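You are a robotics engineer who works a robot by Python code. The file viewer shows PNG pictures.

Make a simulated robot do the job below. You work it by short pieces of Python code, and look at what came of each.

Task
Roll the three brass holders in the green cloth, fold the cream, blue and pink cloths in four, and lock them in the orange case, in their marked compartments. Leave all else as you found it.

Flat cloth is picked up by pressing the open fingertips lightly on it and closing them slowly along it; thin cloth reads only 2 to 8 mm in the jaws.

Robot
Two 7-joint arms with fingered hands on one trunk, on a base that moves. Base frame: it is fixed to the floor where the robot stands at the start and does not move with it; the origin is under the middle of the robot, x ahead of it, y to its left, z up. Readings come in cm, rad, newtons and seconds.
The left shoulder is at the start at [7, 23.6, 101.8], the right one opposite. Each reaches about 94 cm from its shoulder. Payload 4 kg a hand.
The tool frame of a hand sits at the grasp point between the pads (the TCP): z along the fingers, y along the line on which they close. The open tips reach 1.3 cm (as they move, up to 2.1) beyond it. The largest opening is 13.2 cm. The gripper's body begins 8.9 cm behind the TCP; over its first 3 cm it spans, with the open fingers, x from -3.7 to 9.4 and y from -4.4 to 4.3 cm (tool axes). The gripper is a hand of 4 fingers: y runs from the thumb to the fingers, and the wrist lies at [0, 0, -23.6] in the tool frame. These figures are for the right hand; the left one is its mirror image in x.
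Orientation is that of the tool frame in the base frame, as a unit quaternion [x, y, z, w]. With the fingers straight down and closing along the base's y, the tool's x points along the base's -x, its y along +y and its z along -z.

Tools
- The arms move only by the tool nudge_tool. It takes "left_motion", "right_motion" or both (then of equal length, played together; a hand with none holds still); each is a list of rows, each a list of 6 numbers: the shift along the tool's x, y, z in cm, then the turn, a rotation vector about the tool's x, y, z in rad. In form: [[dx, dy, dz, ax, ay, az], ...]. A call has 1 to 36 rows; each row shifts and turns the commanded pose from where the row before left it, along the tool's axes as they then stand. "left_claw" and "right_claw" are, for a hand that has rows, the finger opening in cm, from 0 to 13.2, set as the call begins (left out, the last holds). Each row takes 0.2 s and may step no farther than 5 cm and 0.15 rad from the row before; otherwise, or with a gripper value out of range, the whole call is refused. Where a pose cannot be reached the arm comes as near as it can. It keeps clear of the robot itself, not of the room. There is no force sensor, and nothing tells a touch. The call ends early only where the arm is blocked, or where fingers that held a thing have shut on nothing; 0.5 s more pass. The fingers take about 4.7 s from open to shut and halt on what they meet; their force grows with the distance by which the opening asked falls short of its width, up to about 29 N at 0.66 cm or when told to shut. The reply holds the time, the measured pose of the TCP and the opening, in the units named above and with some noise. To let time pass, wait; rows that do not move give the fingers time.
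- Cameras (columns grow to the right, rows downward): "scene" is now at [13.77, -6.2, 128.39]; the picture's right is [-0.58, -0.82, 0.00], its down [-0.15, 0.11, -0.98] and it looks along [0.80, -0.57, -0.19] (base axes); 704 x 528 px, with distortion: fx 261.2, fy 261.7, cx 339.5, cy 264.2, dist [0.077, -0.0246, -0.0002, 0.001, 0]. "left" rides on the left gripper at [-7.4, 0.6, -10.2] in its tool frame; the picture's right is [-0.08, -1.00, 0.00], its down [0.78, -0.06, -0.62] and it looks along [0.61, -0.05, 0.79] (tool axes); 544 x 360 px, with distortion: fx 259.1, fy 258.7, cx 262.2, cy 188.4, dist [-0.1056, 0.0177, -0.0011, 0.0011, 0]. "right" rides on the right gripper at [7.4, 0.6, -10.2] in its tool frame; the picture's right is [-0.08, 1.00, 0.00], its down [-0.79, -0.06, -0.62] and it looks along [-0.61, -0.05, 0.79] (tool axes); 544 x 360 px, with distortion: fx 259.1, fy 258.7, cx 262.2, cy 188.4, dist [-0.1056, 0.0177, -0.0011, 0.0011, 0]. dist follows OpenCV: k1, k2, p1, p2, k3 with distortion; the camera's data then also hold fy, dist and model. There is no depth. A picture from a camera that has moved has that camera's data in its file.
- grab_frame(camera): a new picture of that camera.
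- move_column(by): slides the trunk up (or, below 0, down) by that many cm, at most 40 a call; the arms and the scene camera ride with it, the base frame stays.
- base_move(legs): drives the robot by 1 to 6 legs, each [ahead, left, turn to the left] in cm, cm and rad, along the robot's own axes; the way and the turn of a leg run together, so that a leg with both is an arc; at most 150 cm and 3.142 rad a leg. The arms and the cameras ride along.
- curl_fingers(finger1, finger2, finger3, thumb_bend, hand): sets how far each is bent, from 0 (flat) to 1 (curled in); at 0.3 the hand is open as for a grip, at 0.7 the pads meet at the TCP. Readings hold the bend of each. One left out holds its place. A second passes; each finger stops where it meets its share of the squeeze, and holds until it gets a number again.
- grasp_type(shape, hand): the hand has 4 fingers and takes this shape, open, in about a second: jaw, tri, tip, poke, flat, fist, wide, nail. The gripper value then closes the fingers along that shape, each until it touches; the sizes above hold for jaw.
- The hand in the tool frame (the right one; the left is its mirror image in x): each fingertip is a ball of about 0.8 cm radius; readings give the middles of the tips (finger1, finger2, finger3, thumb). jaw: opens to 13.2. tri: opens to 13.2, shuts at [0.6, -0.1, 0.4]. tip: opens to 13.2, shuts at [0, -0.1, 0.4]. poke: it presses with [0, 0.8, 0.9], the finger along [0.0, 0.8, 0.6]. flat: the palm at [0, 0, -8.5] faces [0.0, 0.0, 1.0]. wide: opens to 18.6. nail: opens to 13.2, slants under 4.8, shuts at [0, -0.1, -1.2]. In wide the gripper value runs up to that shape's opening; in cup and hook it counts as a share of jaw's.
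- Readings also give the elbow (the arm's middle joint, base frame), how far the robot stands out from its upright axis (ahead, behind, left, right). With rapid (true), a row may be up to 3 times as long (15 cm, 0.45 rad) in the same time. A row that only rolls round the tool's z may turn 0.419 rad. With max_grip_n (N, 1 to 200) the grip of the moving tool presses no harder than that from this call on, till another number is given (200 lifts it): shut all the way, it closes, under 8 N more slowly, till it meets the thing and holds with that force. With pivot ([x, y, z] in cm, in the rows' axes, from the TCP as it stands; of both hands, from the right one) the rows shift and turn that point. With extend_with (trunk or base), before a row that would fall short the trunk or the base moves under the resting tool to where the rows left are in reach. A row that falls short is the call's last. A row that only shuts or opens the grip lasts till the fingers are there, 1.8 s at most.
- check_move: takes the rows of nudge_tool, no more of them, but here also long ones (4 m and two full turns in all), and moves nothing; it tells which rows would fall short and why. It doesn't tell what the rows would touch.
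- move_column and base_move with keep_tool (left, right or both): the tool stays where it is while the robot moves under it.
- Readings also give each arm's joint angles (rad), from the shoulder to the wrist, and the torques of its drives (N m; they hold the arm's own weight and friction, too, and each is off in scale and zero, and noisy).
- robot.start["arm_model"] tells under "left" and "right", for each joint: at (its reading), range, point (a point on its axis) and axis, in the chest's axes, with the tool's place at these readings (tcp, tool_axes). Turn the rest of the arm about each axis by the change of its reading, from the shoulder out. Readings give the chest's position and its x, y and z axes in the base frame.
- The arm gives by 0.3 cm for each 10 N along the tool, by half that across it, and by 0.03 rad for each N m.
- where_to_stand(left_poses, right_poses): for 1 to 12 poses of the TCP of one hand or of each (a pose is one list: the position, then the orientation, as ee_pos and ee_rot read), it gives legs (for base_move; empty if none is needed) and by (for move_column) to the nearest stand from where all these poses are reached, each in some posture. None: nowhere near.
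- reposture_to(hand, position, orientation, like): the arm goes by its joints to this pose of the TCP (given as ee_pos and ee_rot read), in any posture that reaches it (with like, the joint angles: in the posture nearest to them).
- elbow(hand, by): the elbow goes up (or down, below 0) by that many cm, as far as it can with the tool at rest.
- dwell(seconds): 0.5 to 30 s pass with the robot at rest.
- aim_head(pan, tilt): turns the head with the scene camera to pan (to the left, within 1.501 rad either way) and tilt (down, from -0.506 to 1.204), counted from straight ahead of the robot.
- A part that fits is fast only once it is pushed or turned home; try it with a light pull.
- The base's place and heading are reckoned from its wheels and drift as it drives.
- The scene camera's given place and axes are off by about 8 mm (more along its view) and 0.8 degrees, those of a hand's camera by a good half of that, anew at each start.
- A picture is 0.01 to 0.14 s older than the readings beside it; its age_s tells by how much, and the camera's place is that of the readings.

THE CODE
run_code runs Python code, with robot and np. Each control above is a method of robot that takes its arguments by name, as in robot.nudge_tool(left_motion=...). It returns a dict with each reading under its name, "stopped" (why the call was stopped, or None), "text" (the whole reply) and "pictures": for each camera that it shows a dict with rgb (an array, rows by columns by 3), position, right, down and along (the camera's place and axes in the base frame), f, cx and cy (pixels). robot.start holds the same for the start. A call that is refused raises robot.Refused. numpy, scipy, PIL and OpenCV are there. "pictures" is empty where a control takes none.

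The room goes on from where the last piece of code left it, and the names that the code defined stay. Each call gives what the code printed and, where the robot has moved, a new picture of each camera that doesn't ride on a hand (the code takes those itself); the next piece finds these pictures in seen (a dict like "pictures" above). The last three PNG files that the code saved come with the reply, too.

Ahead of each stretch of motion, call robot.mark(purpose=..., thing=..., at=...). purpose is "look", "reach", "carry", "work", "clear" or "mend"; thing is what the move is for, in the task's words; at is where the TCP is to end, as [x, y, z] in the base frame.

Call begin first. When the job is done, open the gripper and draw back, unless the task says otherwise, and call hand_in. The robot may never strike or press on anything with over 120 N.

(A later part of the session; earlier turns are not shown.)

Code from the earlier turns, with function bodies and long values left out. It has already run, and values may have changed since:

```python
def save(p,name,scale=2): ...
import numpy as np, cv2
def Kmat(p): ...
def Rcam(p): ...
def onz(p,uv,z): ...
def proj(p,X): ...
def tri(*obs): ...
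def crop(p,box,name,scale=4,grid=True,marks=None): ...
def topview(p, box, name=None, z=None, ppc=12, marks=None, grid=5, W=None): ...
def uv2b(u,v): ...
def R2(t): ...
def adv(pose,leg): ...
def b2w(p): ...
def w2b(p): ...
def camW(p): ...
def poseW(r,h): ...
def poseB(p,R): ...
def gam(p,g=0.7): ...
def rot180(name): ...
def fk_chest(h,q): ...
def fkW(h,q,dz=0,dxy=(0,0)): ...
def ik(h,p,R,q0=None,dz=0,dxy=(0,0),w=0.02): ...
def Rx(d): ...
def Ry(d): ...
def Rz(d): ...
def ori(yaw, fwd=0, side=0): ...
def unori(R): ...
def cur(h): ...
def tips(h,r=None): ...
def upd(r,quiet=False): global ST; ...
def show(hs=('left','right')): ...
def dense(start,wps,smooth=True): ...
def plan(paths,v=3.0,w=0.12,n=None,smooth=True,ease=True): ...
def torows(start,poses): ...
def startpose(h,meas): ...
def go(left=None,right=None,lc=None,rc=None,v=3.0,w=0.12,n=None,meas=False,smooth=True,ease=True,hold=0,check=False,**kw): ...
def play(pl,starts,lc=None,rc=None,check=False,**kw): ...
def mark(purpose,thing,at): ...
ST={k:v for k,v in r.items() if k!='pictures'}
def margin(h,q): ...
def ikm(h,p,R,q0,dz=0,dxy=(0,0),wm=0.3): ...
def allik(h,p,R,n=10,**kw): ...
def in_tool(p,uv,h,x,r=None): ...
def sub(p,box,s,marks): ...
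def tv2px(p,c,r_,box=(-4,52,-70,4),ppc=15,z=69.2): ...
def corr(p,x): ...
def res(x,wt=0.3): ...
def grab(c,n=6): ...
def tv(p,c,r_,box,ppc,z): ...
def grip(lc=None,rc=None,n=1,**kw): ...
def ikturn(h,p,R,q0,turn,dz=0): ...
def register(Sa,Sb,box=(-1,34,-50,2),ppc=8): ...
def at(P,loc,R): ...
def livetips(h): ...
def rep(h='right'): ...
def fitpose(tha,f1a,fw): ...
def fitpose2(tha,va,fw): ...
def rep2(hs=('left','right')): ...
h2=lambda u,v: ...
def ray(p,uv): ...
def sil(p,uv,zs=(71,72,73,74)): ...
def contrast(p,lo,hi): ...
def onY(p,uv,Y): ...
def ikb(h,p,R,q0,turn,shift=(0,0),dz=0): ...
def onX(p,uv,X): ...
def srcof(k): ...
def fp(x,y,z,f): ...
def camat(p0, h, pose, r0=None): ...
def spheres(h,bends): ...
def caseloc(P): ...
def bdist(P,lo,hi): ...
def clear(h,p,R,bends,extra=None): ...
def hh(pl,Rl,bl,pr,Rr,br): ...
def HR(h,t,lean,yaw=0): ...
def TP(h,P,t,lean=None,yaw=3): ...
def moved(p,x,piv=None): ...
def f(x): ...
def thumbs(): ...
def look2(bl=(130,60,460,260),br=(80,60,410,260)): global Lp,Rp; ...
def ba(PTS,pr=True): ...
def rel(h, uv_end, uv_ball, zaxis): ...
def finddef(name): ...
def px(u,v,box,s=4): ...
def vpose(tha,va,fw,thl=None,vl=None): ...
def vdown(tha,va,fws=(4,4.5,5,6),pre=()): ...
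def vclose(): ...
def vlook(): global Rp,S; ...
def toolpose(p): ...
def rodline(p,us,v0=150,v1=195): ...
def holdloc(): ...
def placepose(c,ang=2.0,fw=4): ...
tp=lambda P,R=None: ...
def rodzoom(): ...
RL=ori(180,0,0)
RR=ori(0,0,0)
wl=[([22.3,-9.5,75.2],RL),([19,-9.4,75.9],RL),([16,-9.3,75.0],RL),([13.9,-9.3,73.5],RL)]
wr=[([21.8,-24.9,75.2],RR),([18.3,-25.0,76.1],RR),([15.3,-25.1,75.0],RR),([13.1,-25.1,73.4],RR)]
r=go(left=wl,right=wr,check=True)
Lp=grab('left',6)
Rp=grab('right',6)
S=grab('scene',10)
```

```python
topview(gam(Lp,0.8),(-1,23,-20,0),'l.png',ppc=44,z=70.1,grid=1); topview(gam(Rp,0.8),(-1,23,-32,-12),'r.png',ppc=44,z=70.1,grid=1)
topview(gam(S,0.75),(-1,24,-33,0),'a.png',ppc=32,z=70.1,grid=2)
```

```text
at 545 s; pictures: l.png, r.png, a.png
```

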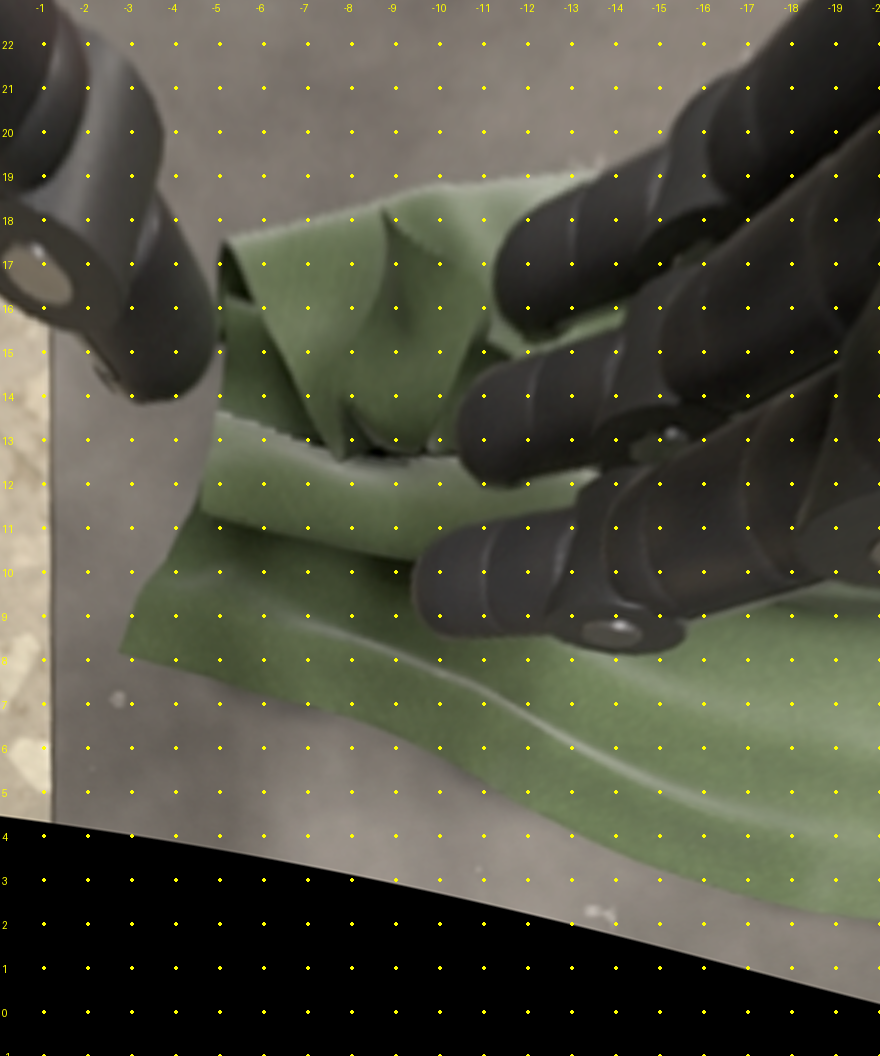

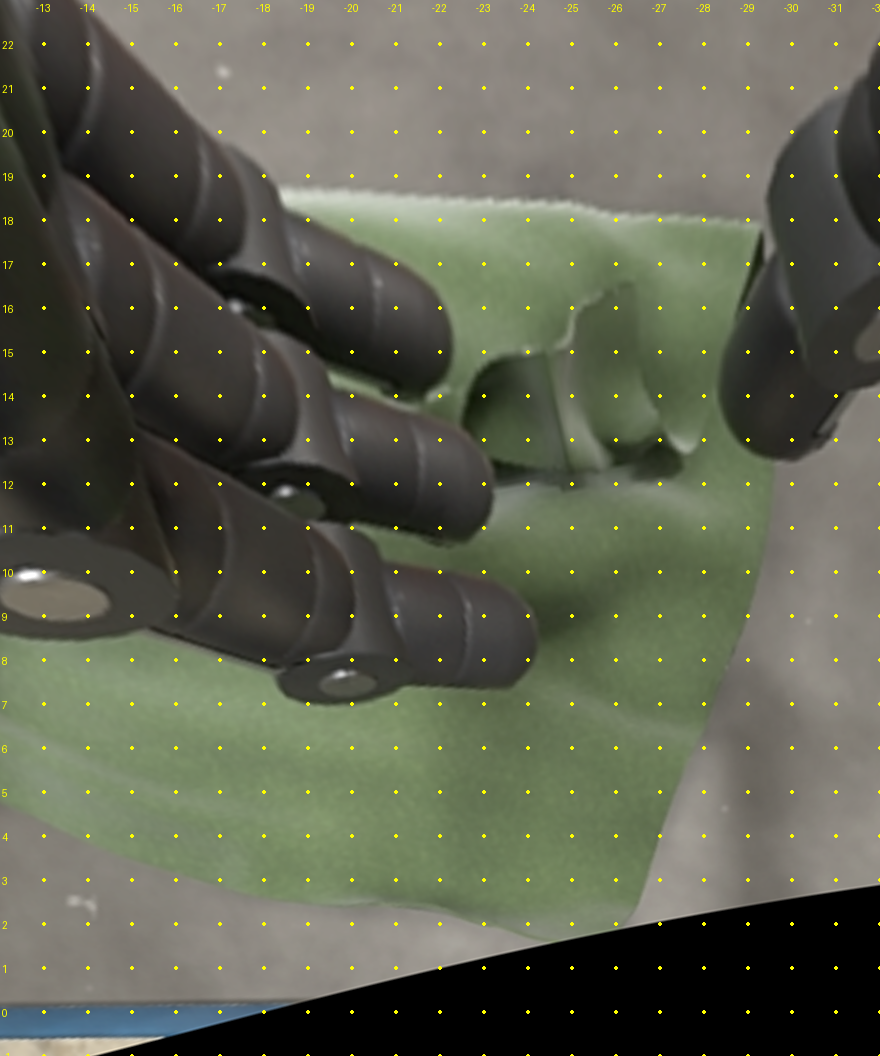

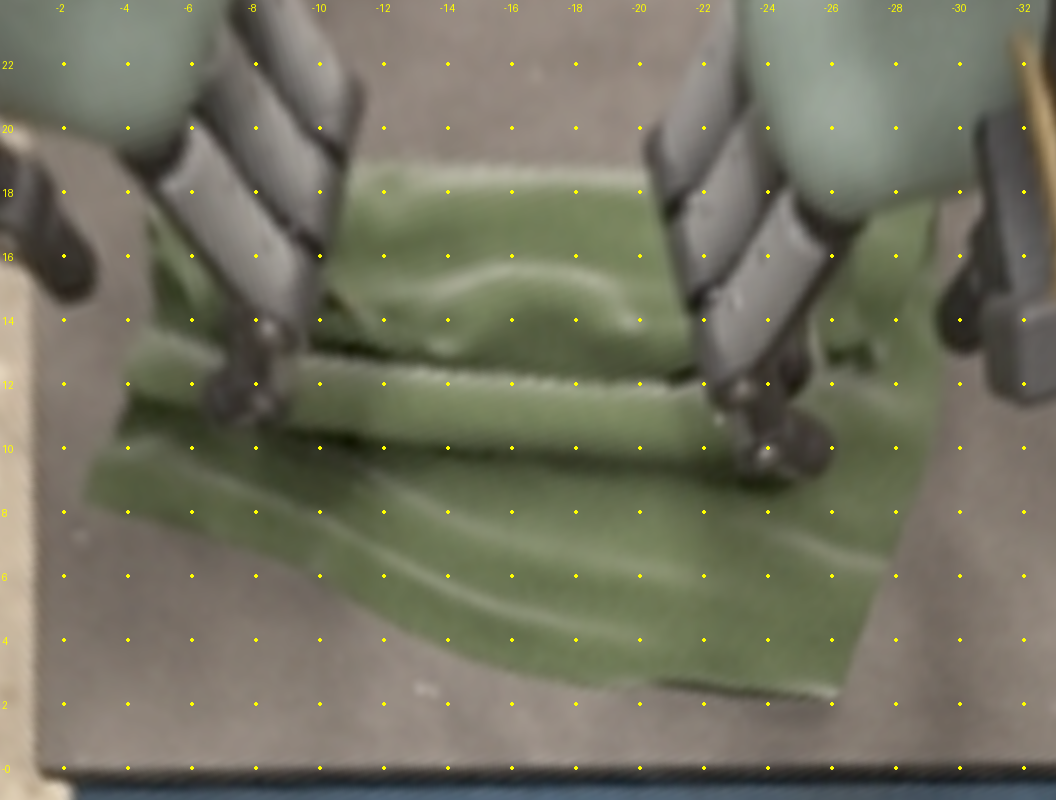

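```python
F2=np.array([0,2.1,0.5])
def fpos(P,R): return (at(P,F2,R),R)
RLa=ori(74,9); RLb=ori(84,8); RLc=ori(86,-0.5); RRc=ori(87,-0.5)
wl=[([9.8,-6.6,76],ori(118,5)),fpos((7.8,-6.4,72.6),RLa)+(1.5,),fpos((7.75,-6.4,70.98),RLa)+(0.5,),fpos((3.0,-7.2,70.95),RLb)+(0.8,),fpos((2.9,-7.2,70.9),RLc)+(0.3,)]
wr=[([6.5,-25,76],ori(50,0)),([5.2,-23.6,74.5],ori(80,0)),([5.0,-23.3,73.5],RRc),([4.95,-23.2,71.9],RRc),fpos((2.85,-23.2,70.62),RRc)+(0.4,)]
print([hh(*a[:2],[.6]*4,*b[:2],[.6]*4) for a,b in zip(wl,wr)],wl[-1][0],wr[-1][0])
r=go(left=wl,right=wr,check=True,w=0.145,smooth=False)
if 'every row' in r['text']:
    mark('reach','near hem of the green cloth',[5,-15,71.3])
    go(left=wl,right=wr,lc=2.6,rc=2.6,w=0.145,smooth=False); rep2()
    Lp=grab('left',6); Rp=grab('right',6); crop(gam(Lp),(0,0,544,360),'l.png',2.2); crop(gam(Rp),(0,0,544,360),'r.png',2.2)
    S=grab('scene',10); crop(gam(S),(285,260,445,415),'c.png',6)
```

```text
[7.2, 4.8, 4.7, 4.0, 3.8] [ 5.   -7.35 71.38] [  4.95 -23.31  71.1 ]
24 rows: every row is in reach
left fingertips at the last pose, as now bent (base frame): [[46.0, -36.4, 70.9], [48.0, -37.5, 70.9], [50.1, -38.6, 70.8], [50.5, -32.9, 71.0]]
right fingertips at the last pose, as now bent (base frame): [[64.7, -45.0, 70.6], [62.7, -43.9, 70.6], [60.6, -42.9, 70.6], [65.0, -39.3, 70.7]]
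left cmd z 71.38 meas [ 4.97 -7.32 71.6 ] [85.9 -0.3 -0.4] w 2.66 tau [16.95, 1.13, 6.47, -2.16, 0.18, 0.22, 0.07] tips z [71.08 71.11 71.11 71.14]
right cmd z 71.10 meas [  4.93 -23.17  71.24] [86.7 -0.4  0.1] w 2.56 tau [15.58, -1.18, 6.46, -0.82, 0.1, 0.07, -0.14] tips z [70.78 70.78 70.77 70.96]
at 551 s; pictures: scene, l.png, r.png, c.png
```

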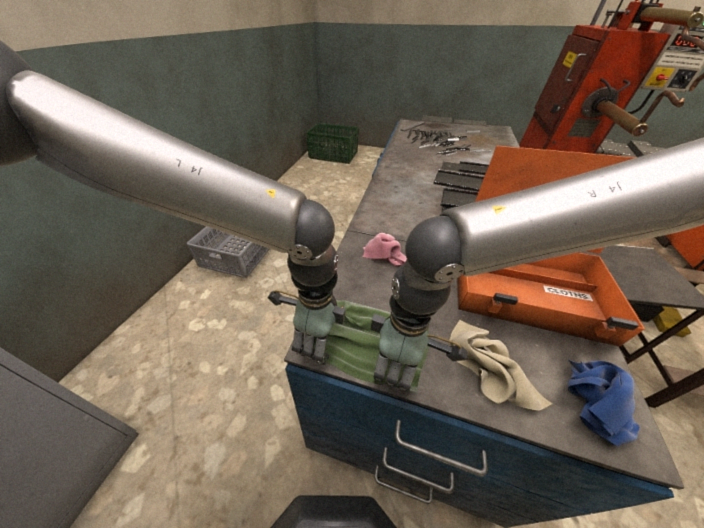

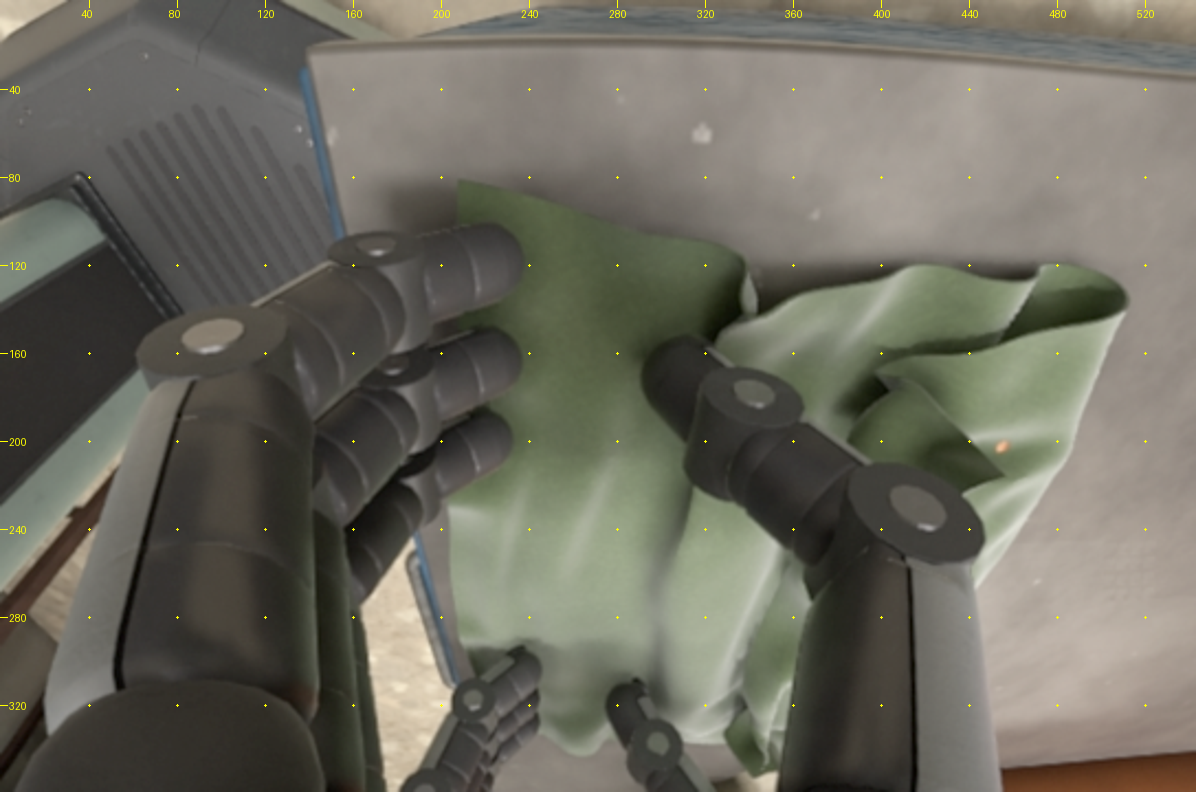

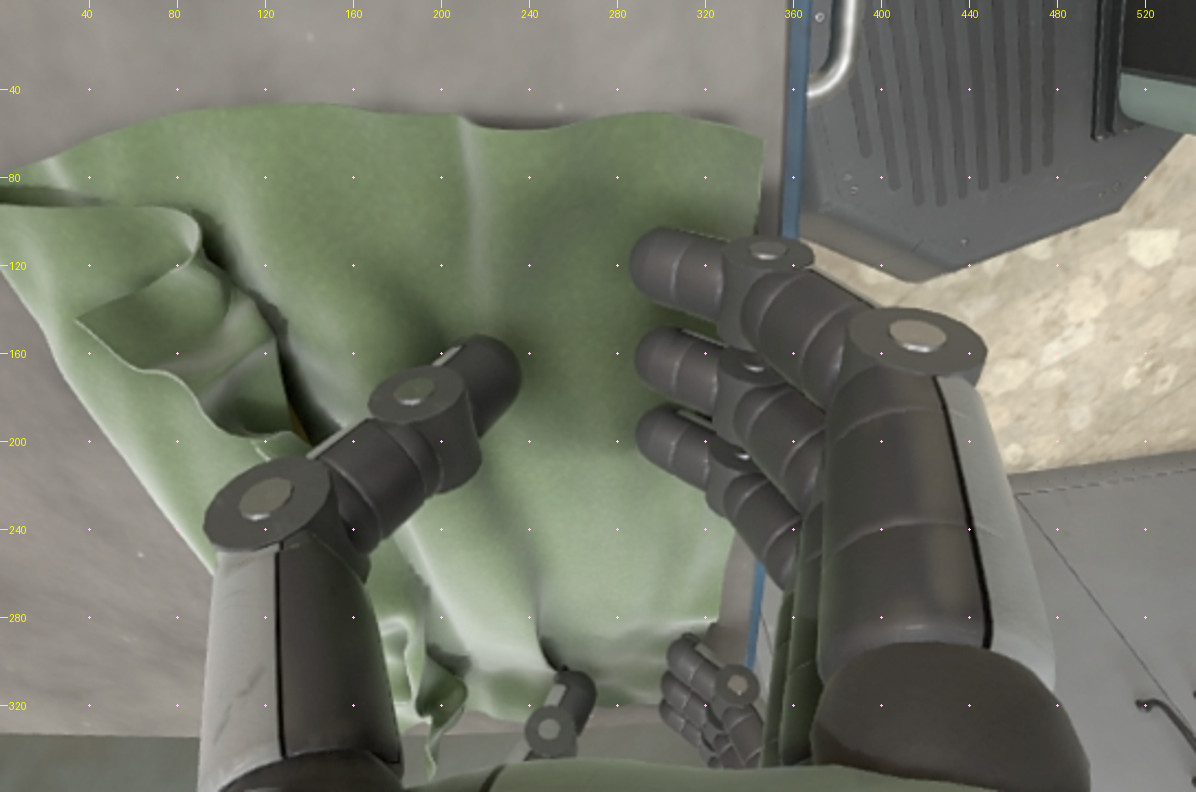

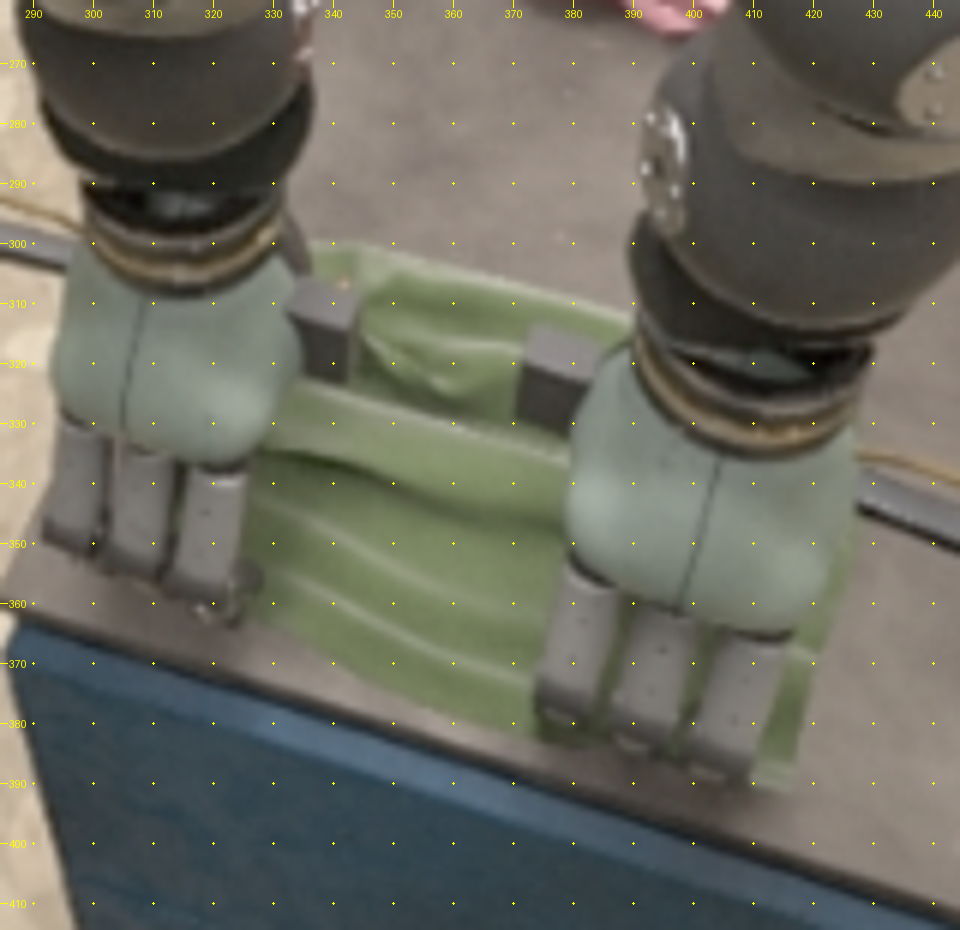

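```python
RRc=ori(88,-2); RLc=ori(86,-1)
go(right=[([4.6,-23.4,71.75],RRc),([3.7,-23.6,71.7],RRc),([3.65,-23.6,71.0],RRc)],v=0.6,smooth=False,ease=False); rep2(('right',))
mark('work','pinch the near hem of the green cloth',[5.5,-15.5,71.3])
go(left=[([6.2,-7.4,71.36],RLc)],right=[([4.85,-23.6,71.0],RRc)],lc=0,rc=0,n=5,ease=False,hold=3,max_grip_n=25); rep2()
go(left=[([5.8,-7.8,73.2],ori(88,-3)),([5.8,-8.3,75.5],ori(89,-6))],right=[([4.9,-24.0,73.0],ori(89,-3)),([5.6,-24.6,75.3],ori(90,-6))],v=1.1); show()
Lp=grab('left',6); Rp=grab('right',6); crop(gam(Lp),(0,0,544,360),'l.png',2.2); crop(gam(Rp),(0,0,544,360),'r.png',2.2)
S=grab('scene',10); crop(gam(S),(285,260,445,415),'c.png',6)
```

```text
right cmd z 71.00 meas [  3.67 -23.45  71.27] [88.  -1.6  0. ] w 2.66 tau [15.11, -1.61, 5.89, -0.71, 0.26, 0.18, -0.04] tips z [70.84 70.86 70.85 70.94]
left cmd z 71.36 meas [ 6.06 -7.35 71.62] [85.8 -1.1 -0.3] w 0.0 tau [16.46, 1.66, 5.33, -2.81, -0.23, -0.05, 0.04] tips z [71.17 71.03 71.07 71.31]
right cmd z 71.00 meas [  4.89 -23.4   71.33] [88.  -1.7  0.3] w 0.0 tau [14.2, -1.4, 5.47, -0.49, -0.28, 0.43, -0.08] tips z [71.32 70.81 71.18 70.94]
left [ 5.72 -8.22 75.49] [88.7 -5.9 -0.4] w 0.0 q [2.126, 0.161, -2.098, 1.857, -1.028, 0.508, -0.234] tau [19.5, 1.7, 7.28, -3.67, 0.16, 0.27, -0.03]
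   tips [[5.93, -5.95, 75.1], [4.68, -8.23, 74.82], [5.82, -10.54, 75.15], [5.84, -8.32, 75.36]] bend [0.74, 0.68, 0.74, 0.72]
right [  5.56 -24.47  75.36] [89.8 -5.8  0.1] w 0.0 q [2.119, 0.565, -2.063, 2.201, -1.124, 0.358, 0.316] tau [15.98, -1.72, 7.14, -1.75, 0.07, 0.06, -0.03]
   tips [[6.49, -26.78, 75.36], [4.23, -24.47, 74.57], [6.76, -22.17, 75.39], [5.7, -24.46, 75.22]] bend [0.78, 0.66, 0.79, 0.71]
t 555.6 chest z 101.82
at 558 s; pictures: scene, l.png, r.png, c.png
```

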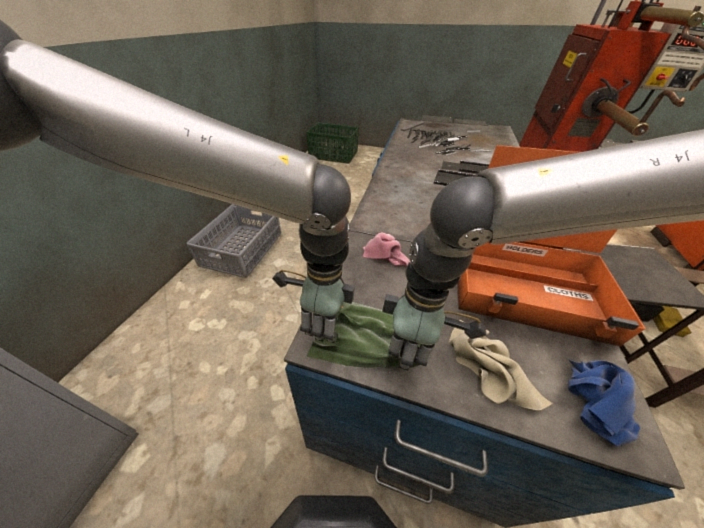

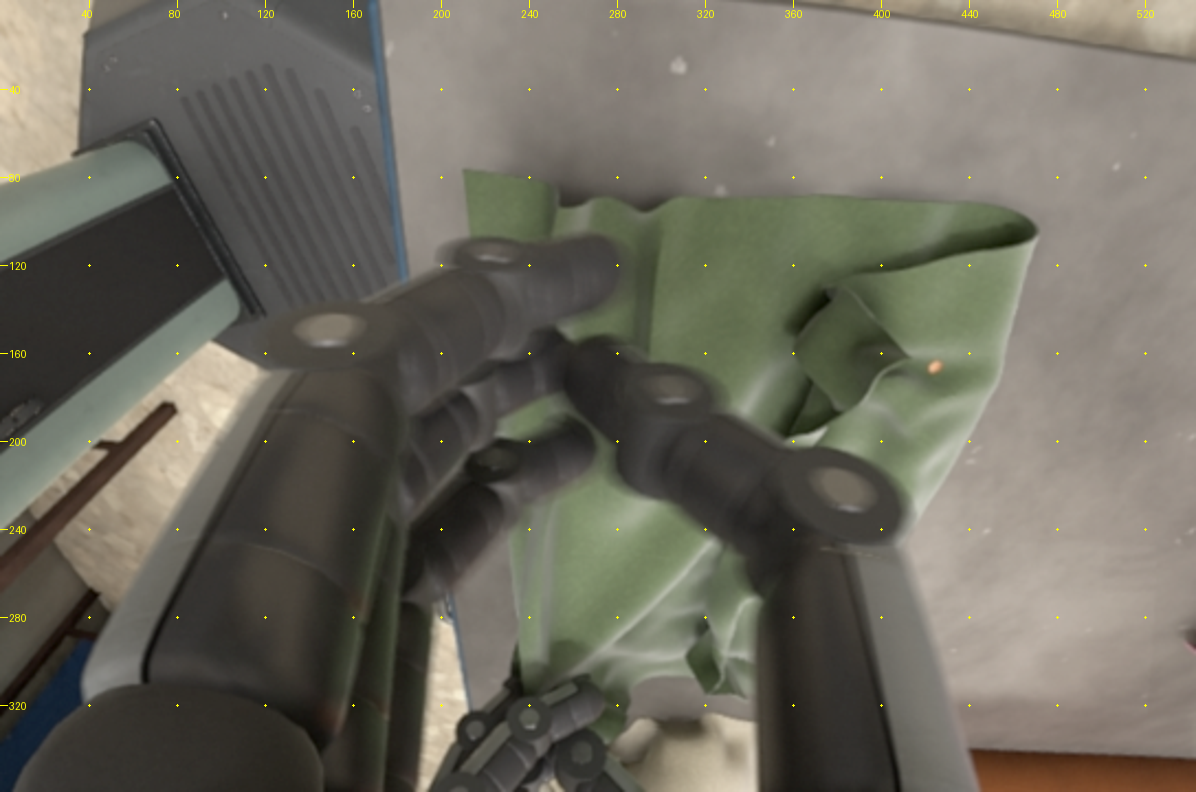

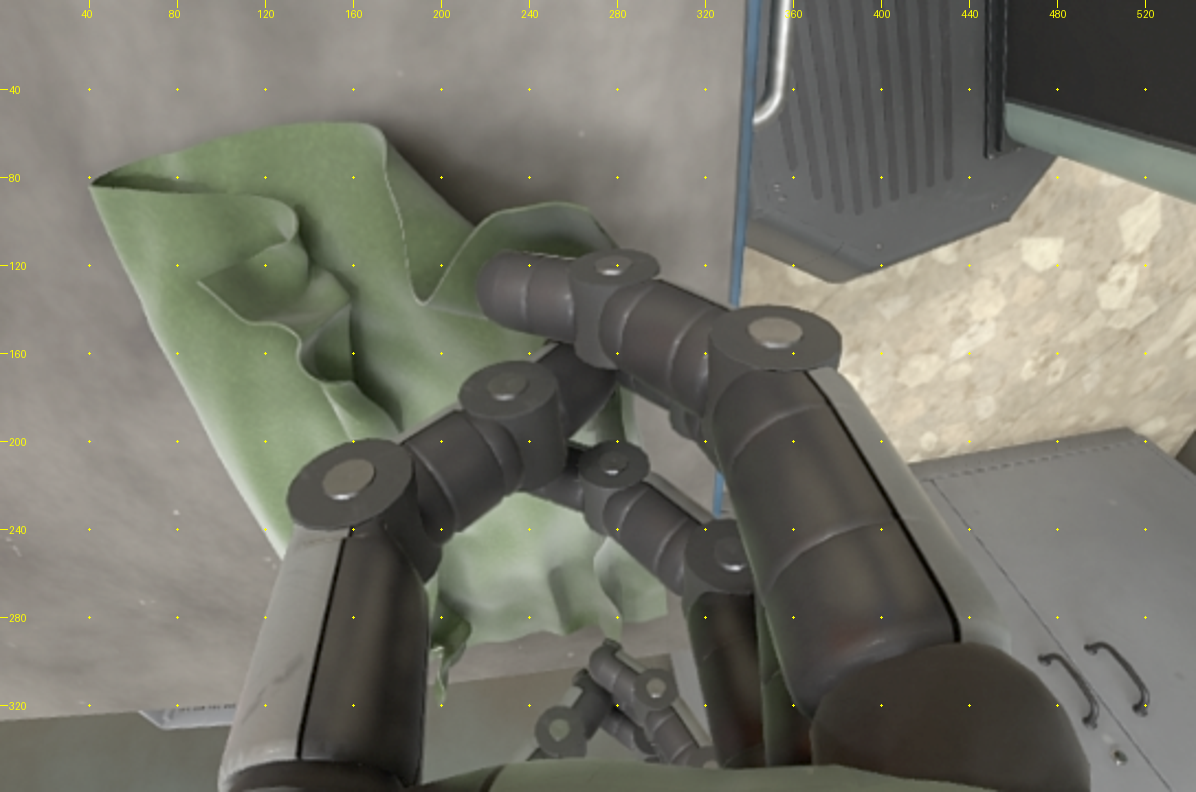

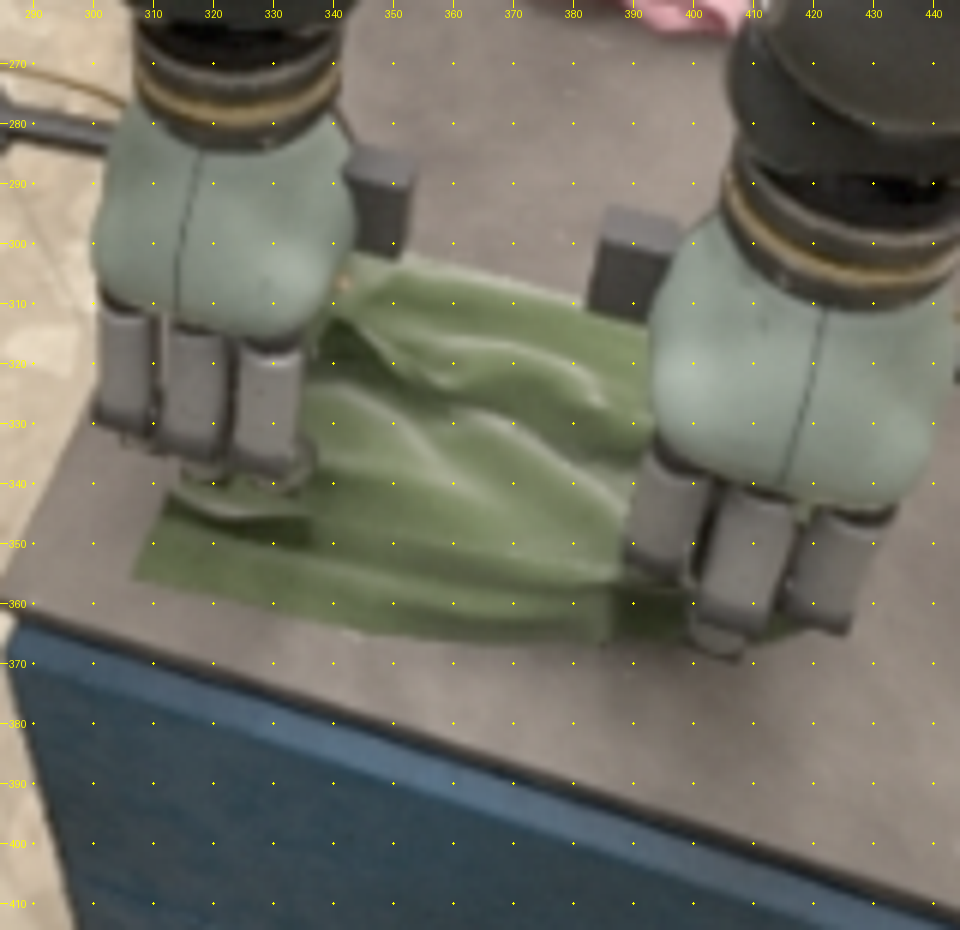

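```python
Lp=grab('left',8); topview(gam(Lp,0.8),(-1,20,-20,0),'l.png',ppc=46,z=70.1,grid=1,marks=livetips('left'))
S=grab('scene',10); topview(gam(S,0.75),(-1,24,-33,0),'a.png',ppc=32,z=70.1,grid=2)
```

```text
at 564 s; pictures: scene, l.png, a.png
```

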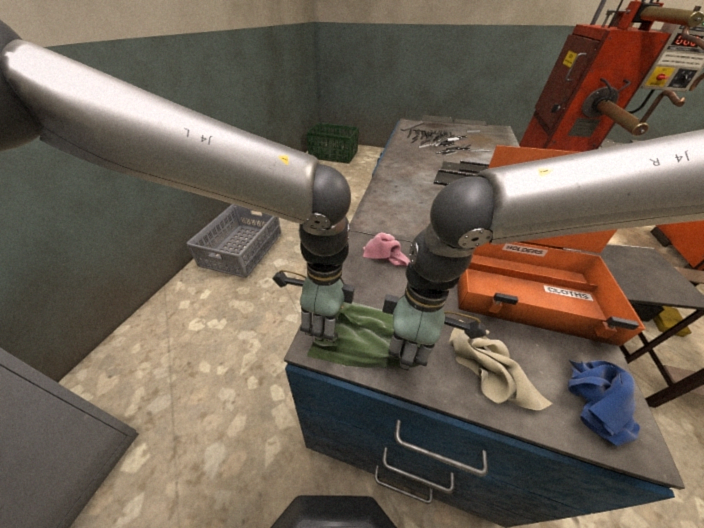

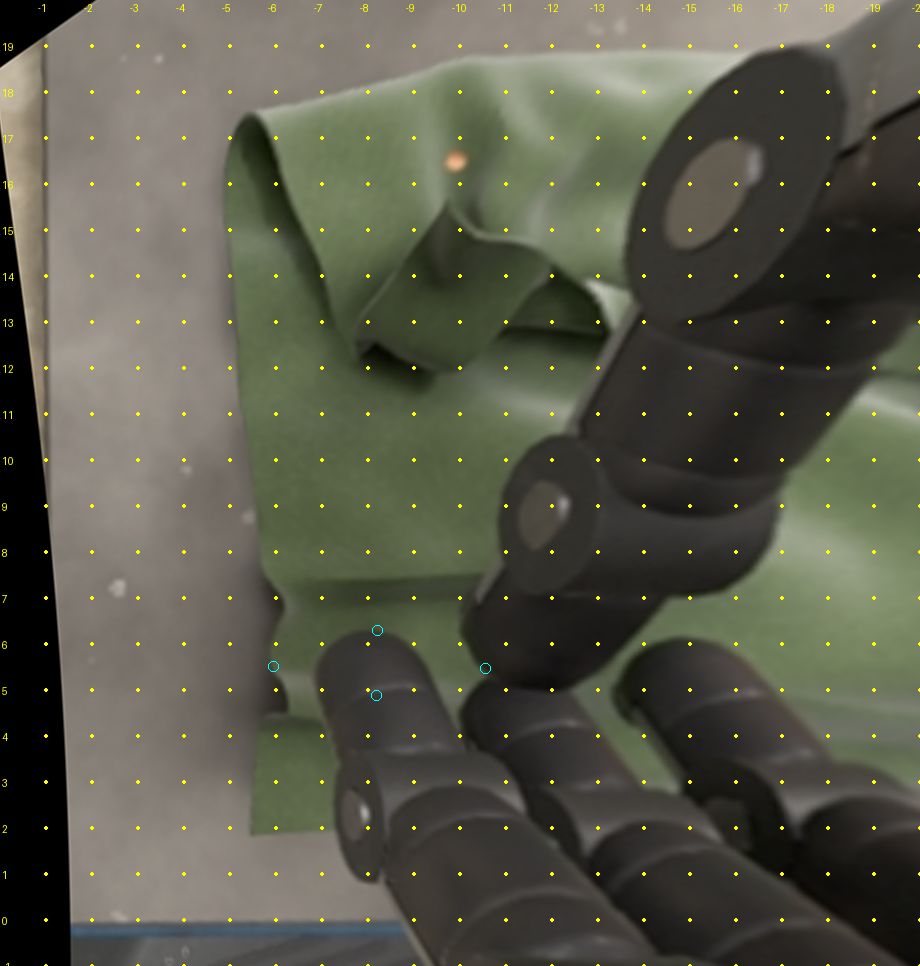

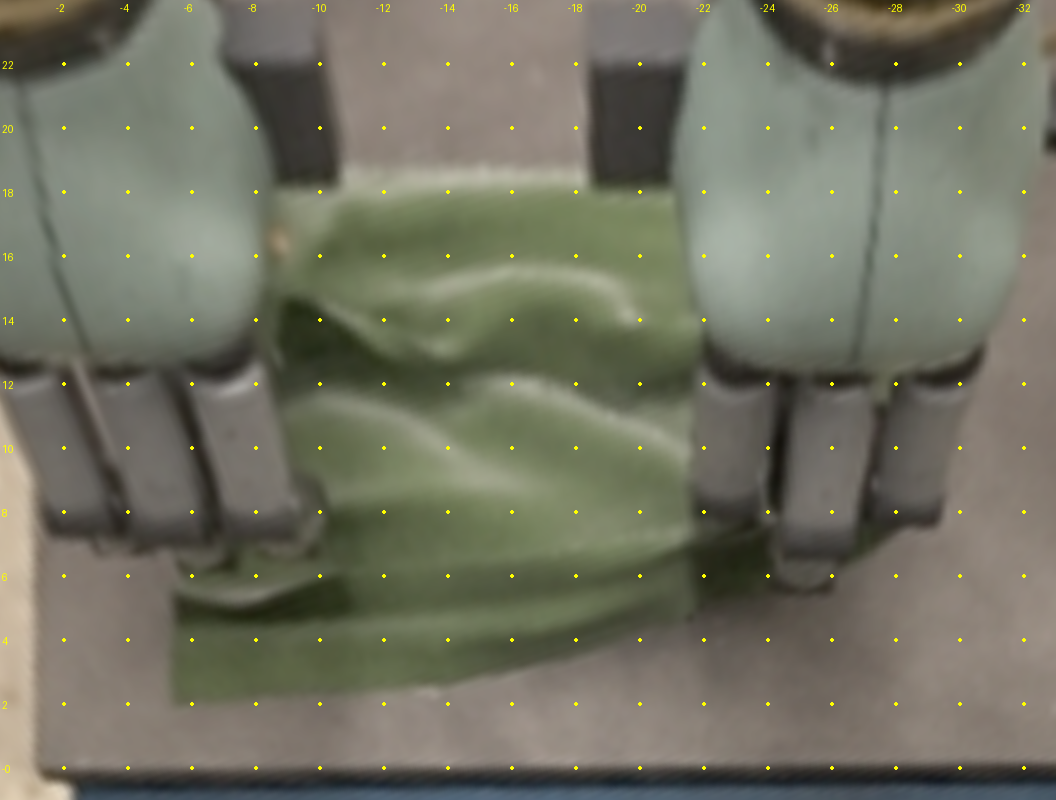

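```python
mark('mend','near hem of the green cloth (left pinch slipped)',[5.0,-8.5,71.25])
RLc=ori(90,-0.5)
go(left=[([5.2,-8.4,74.6],ori(90,-3),0.3),([4.85,-8.5,72.3],RLc,0.7),([4.85,-8.5,71.22],RLc,0.4)],right=[([5.4,-24.5,74.8],ori(90,-5)),([5.0,-24.5,73.6],ori(90,-4)),([4.9,-24.5,73.2],ori(90,-4))],lc=3.3,ease=False); rep2()
go(left=[([6.3,-8.5,71.22],RLc)],lc=0,n=7,ease=False,hold=3); rep2(('left',)); print(ST['left_bend'])
go(left=[([6.0,-8.4,73.4],ori(90,-3))],v=0.7); show(('left',))
Lp=grab('left',4); crop(gam(Lp),(100,20,500,300),'l.png',3)
S=grab('scene',6); crop(gam(S),(285,260,445,415),'c.png',6)
```

```text
left cmd z 71.22 meas [ 4.75 -8.45 71.56] [89.9 -0.6  0.1] w 3.39 tau [15.66, 0.35, 6.12, -2.57, 0.43, 0.06, -0.07] tips z [71.07 71.08 71.12 71.29]
right cmd z 73.20 meas [  4.83 -24.36  73.29] [89.8 -3.9  0.3] w 0.0 tau [15.38, -1.35, 7.07, -1.92, 0.15, 0.07, -0.18] tips z [73.31 72.46 73.37 73.16]
left cmd z 71.22 meas [ 6.31 -8.51 71.6 ] [89.9 -0.5  0. ] w 0.0 tau [15.66, 0.55, 5.14, -1.73, -0.14, 0.3, -0.07] tips z [71.68 71.15 71.52 71.3 ]
[0.78, 0.7, 0.76, 0.7]
left [ 5.92 -8.44 73.43] [89.9 -3.  -0.2] w 0.0 q [2.094, 0.162, -2.108, 1.89, -0.998, 0.407, -0.18] tau [19.41, 1.73, 6.76, -3.54, -0.58, 0.11, -0.02]
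   tips [[7.09, -6.15, 73.47], [4.91, -8.52, 72.83], [6.43, -10.75, 73.33], [6.29, -8.54, 73.34]] bend [0.79, 0.68, 0.76, 0.73]
t 569.8 chest z 101.79
at 570 s; pictures: scene, l.png, c.png
```

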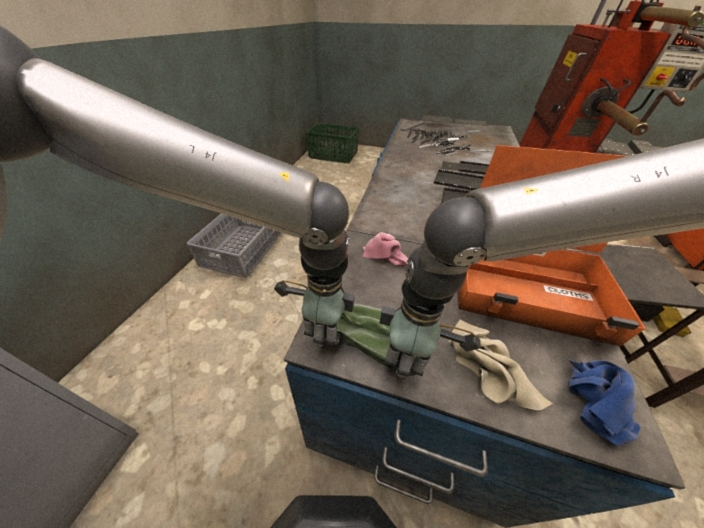

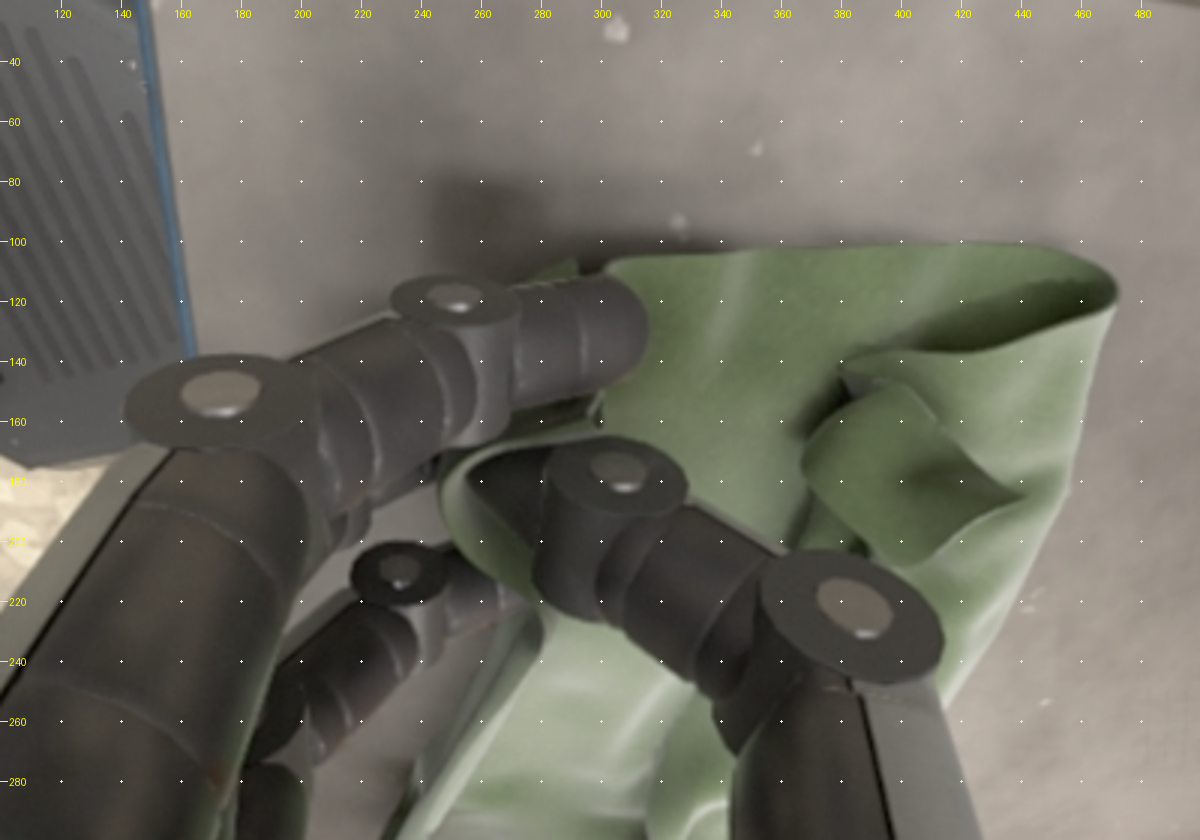

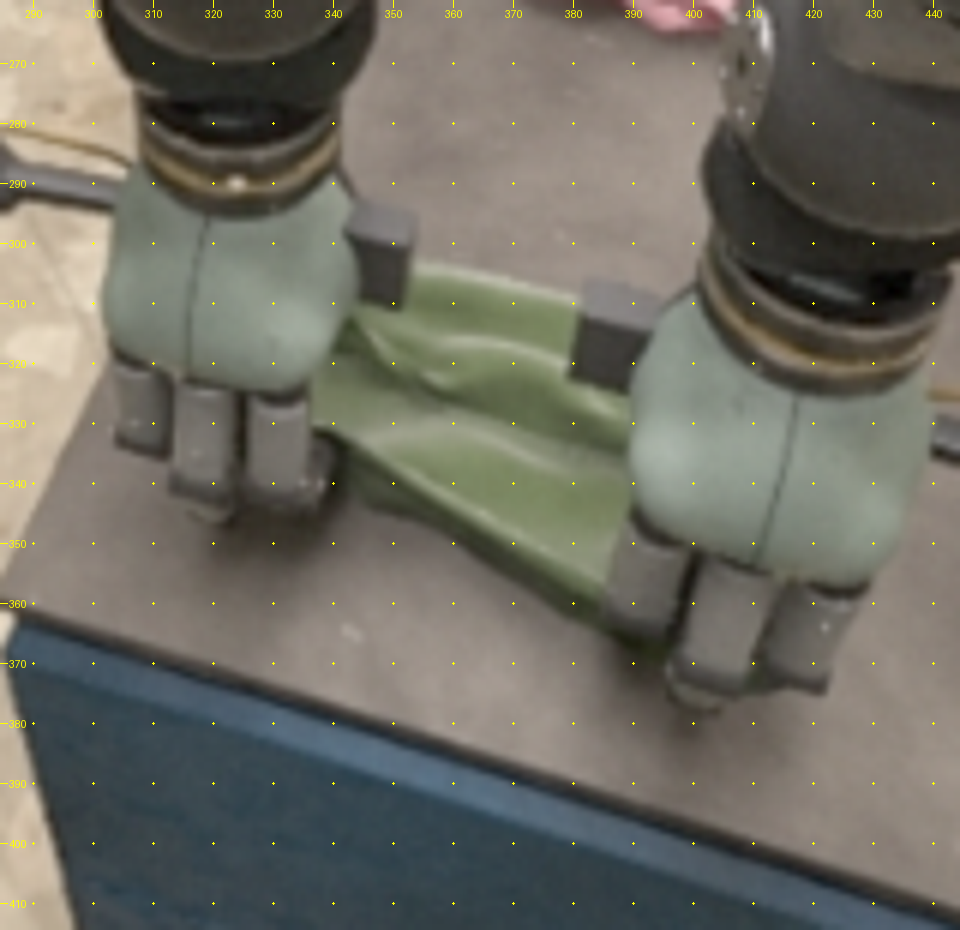

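```python
mark('work','roll the green cloth round the brass holders',[19,-16.8,74])
wl=[([7.8,-8.3,75.8],ori(90,-6)),([11.5,-8.2,77.0],ori(90,-9)),([15.5,-8.2,76.0],ori(90,-11)),([18.8,-8.2,74.2],ori(90,-12))]
wr=[([7.3,-24.8,75.9],ori(90,-6)),([11.2,-25.1,77.2],ori(90,-9)),([15.5,-25.3,76.1],ori(90,-11)),([18.8,-25.3,74.1],ori(90,-12))]
r=go(left=wl,right=wr,check=True)
if 'every row' in r['text']:
    go(left=wl,right=wr,v=1.1); show()
    Lp=grab('left',6); Rp=grab('right',6); crop(gam(Lp),(0,0,544,360),'l.png',2.2); crop(gam(Rp),(0,0,544,360),'r.png',2.2)
    S=grab('scene',10); crop(gam(S),(295,240,455,395),'c.png',6)
```

```text
7 rows: every row is in reach
left fingertips at the last pose, as now bent (base frame): [[54.0, -21.0, 74.1], [55.1, -24.0, 73.8], [57.9, -23.5, 74.0], [55.7, -22.7, 74.1]]
right fingertips at the last pose, as now bent (base frame): [[73.7, -29.9, 74.1], [70.6, -31.2, 73.6], [69.6, -27.8, 74.0], [71.2, -29.8, 74.1]]
left [18.76 -8.51 74.32] [ 89.7 -12.   -0. ] w 0.0 q [1.955, -0.218, -2.321, 1.019, -1.178, 0.906, -0.695] tau [23.92, 6.94, 0.77, -6.4, -1.32, -1.13, 0.24]
   tips [[19.93, -6.23, 74.18], [17.51, -8.51, 73.84], [19.11, -10.78, 74.04], [19.12, -8.62, 74.17]] bend [0.79, 0.68, 0.75, 0.73]
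right [ 18.82 -25.    74.28] [ 90.  -11.5   0.3] w 0.0 q [2.053, 0.466, -2.227, 1.648, -1.143, 0.592, -0.157] tau [19.99, 0.27, 4.46, -1.56, -1.78, 0.03, -0.1]
   tips [[19.76, -27.31, 74.18], [17.42, -25.01, 73.63], [20.01, -22.7, 74.2], [18.82, -25.0, 74.17]] bend [0.78, 0.66, 0.79, 0.71]
t 573.7 chest z 101.9
at 575 s; pictures: scene, l.png, r.png, c.png
```

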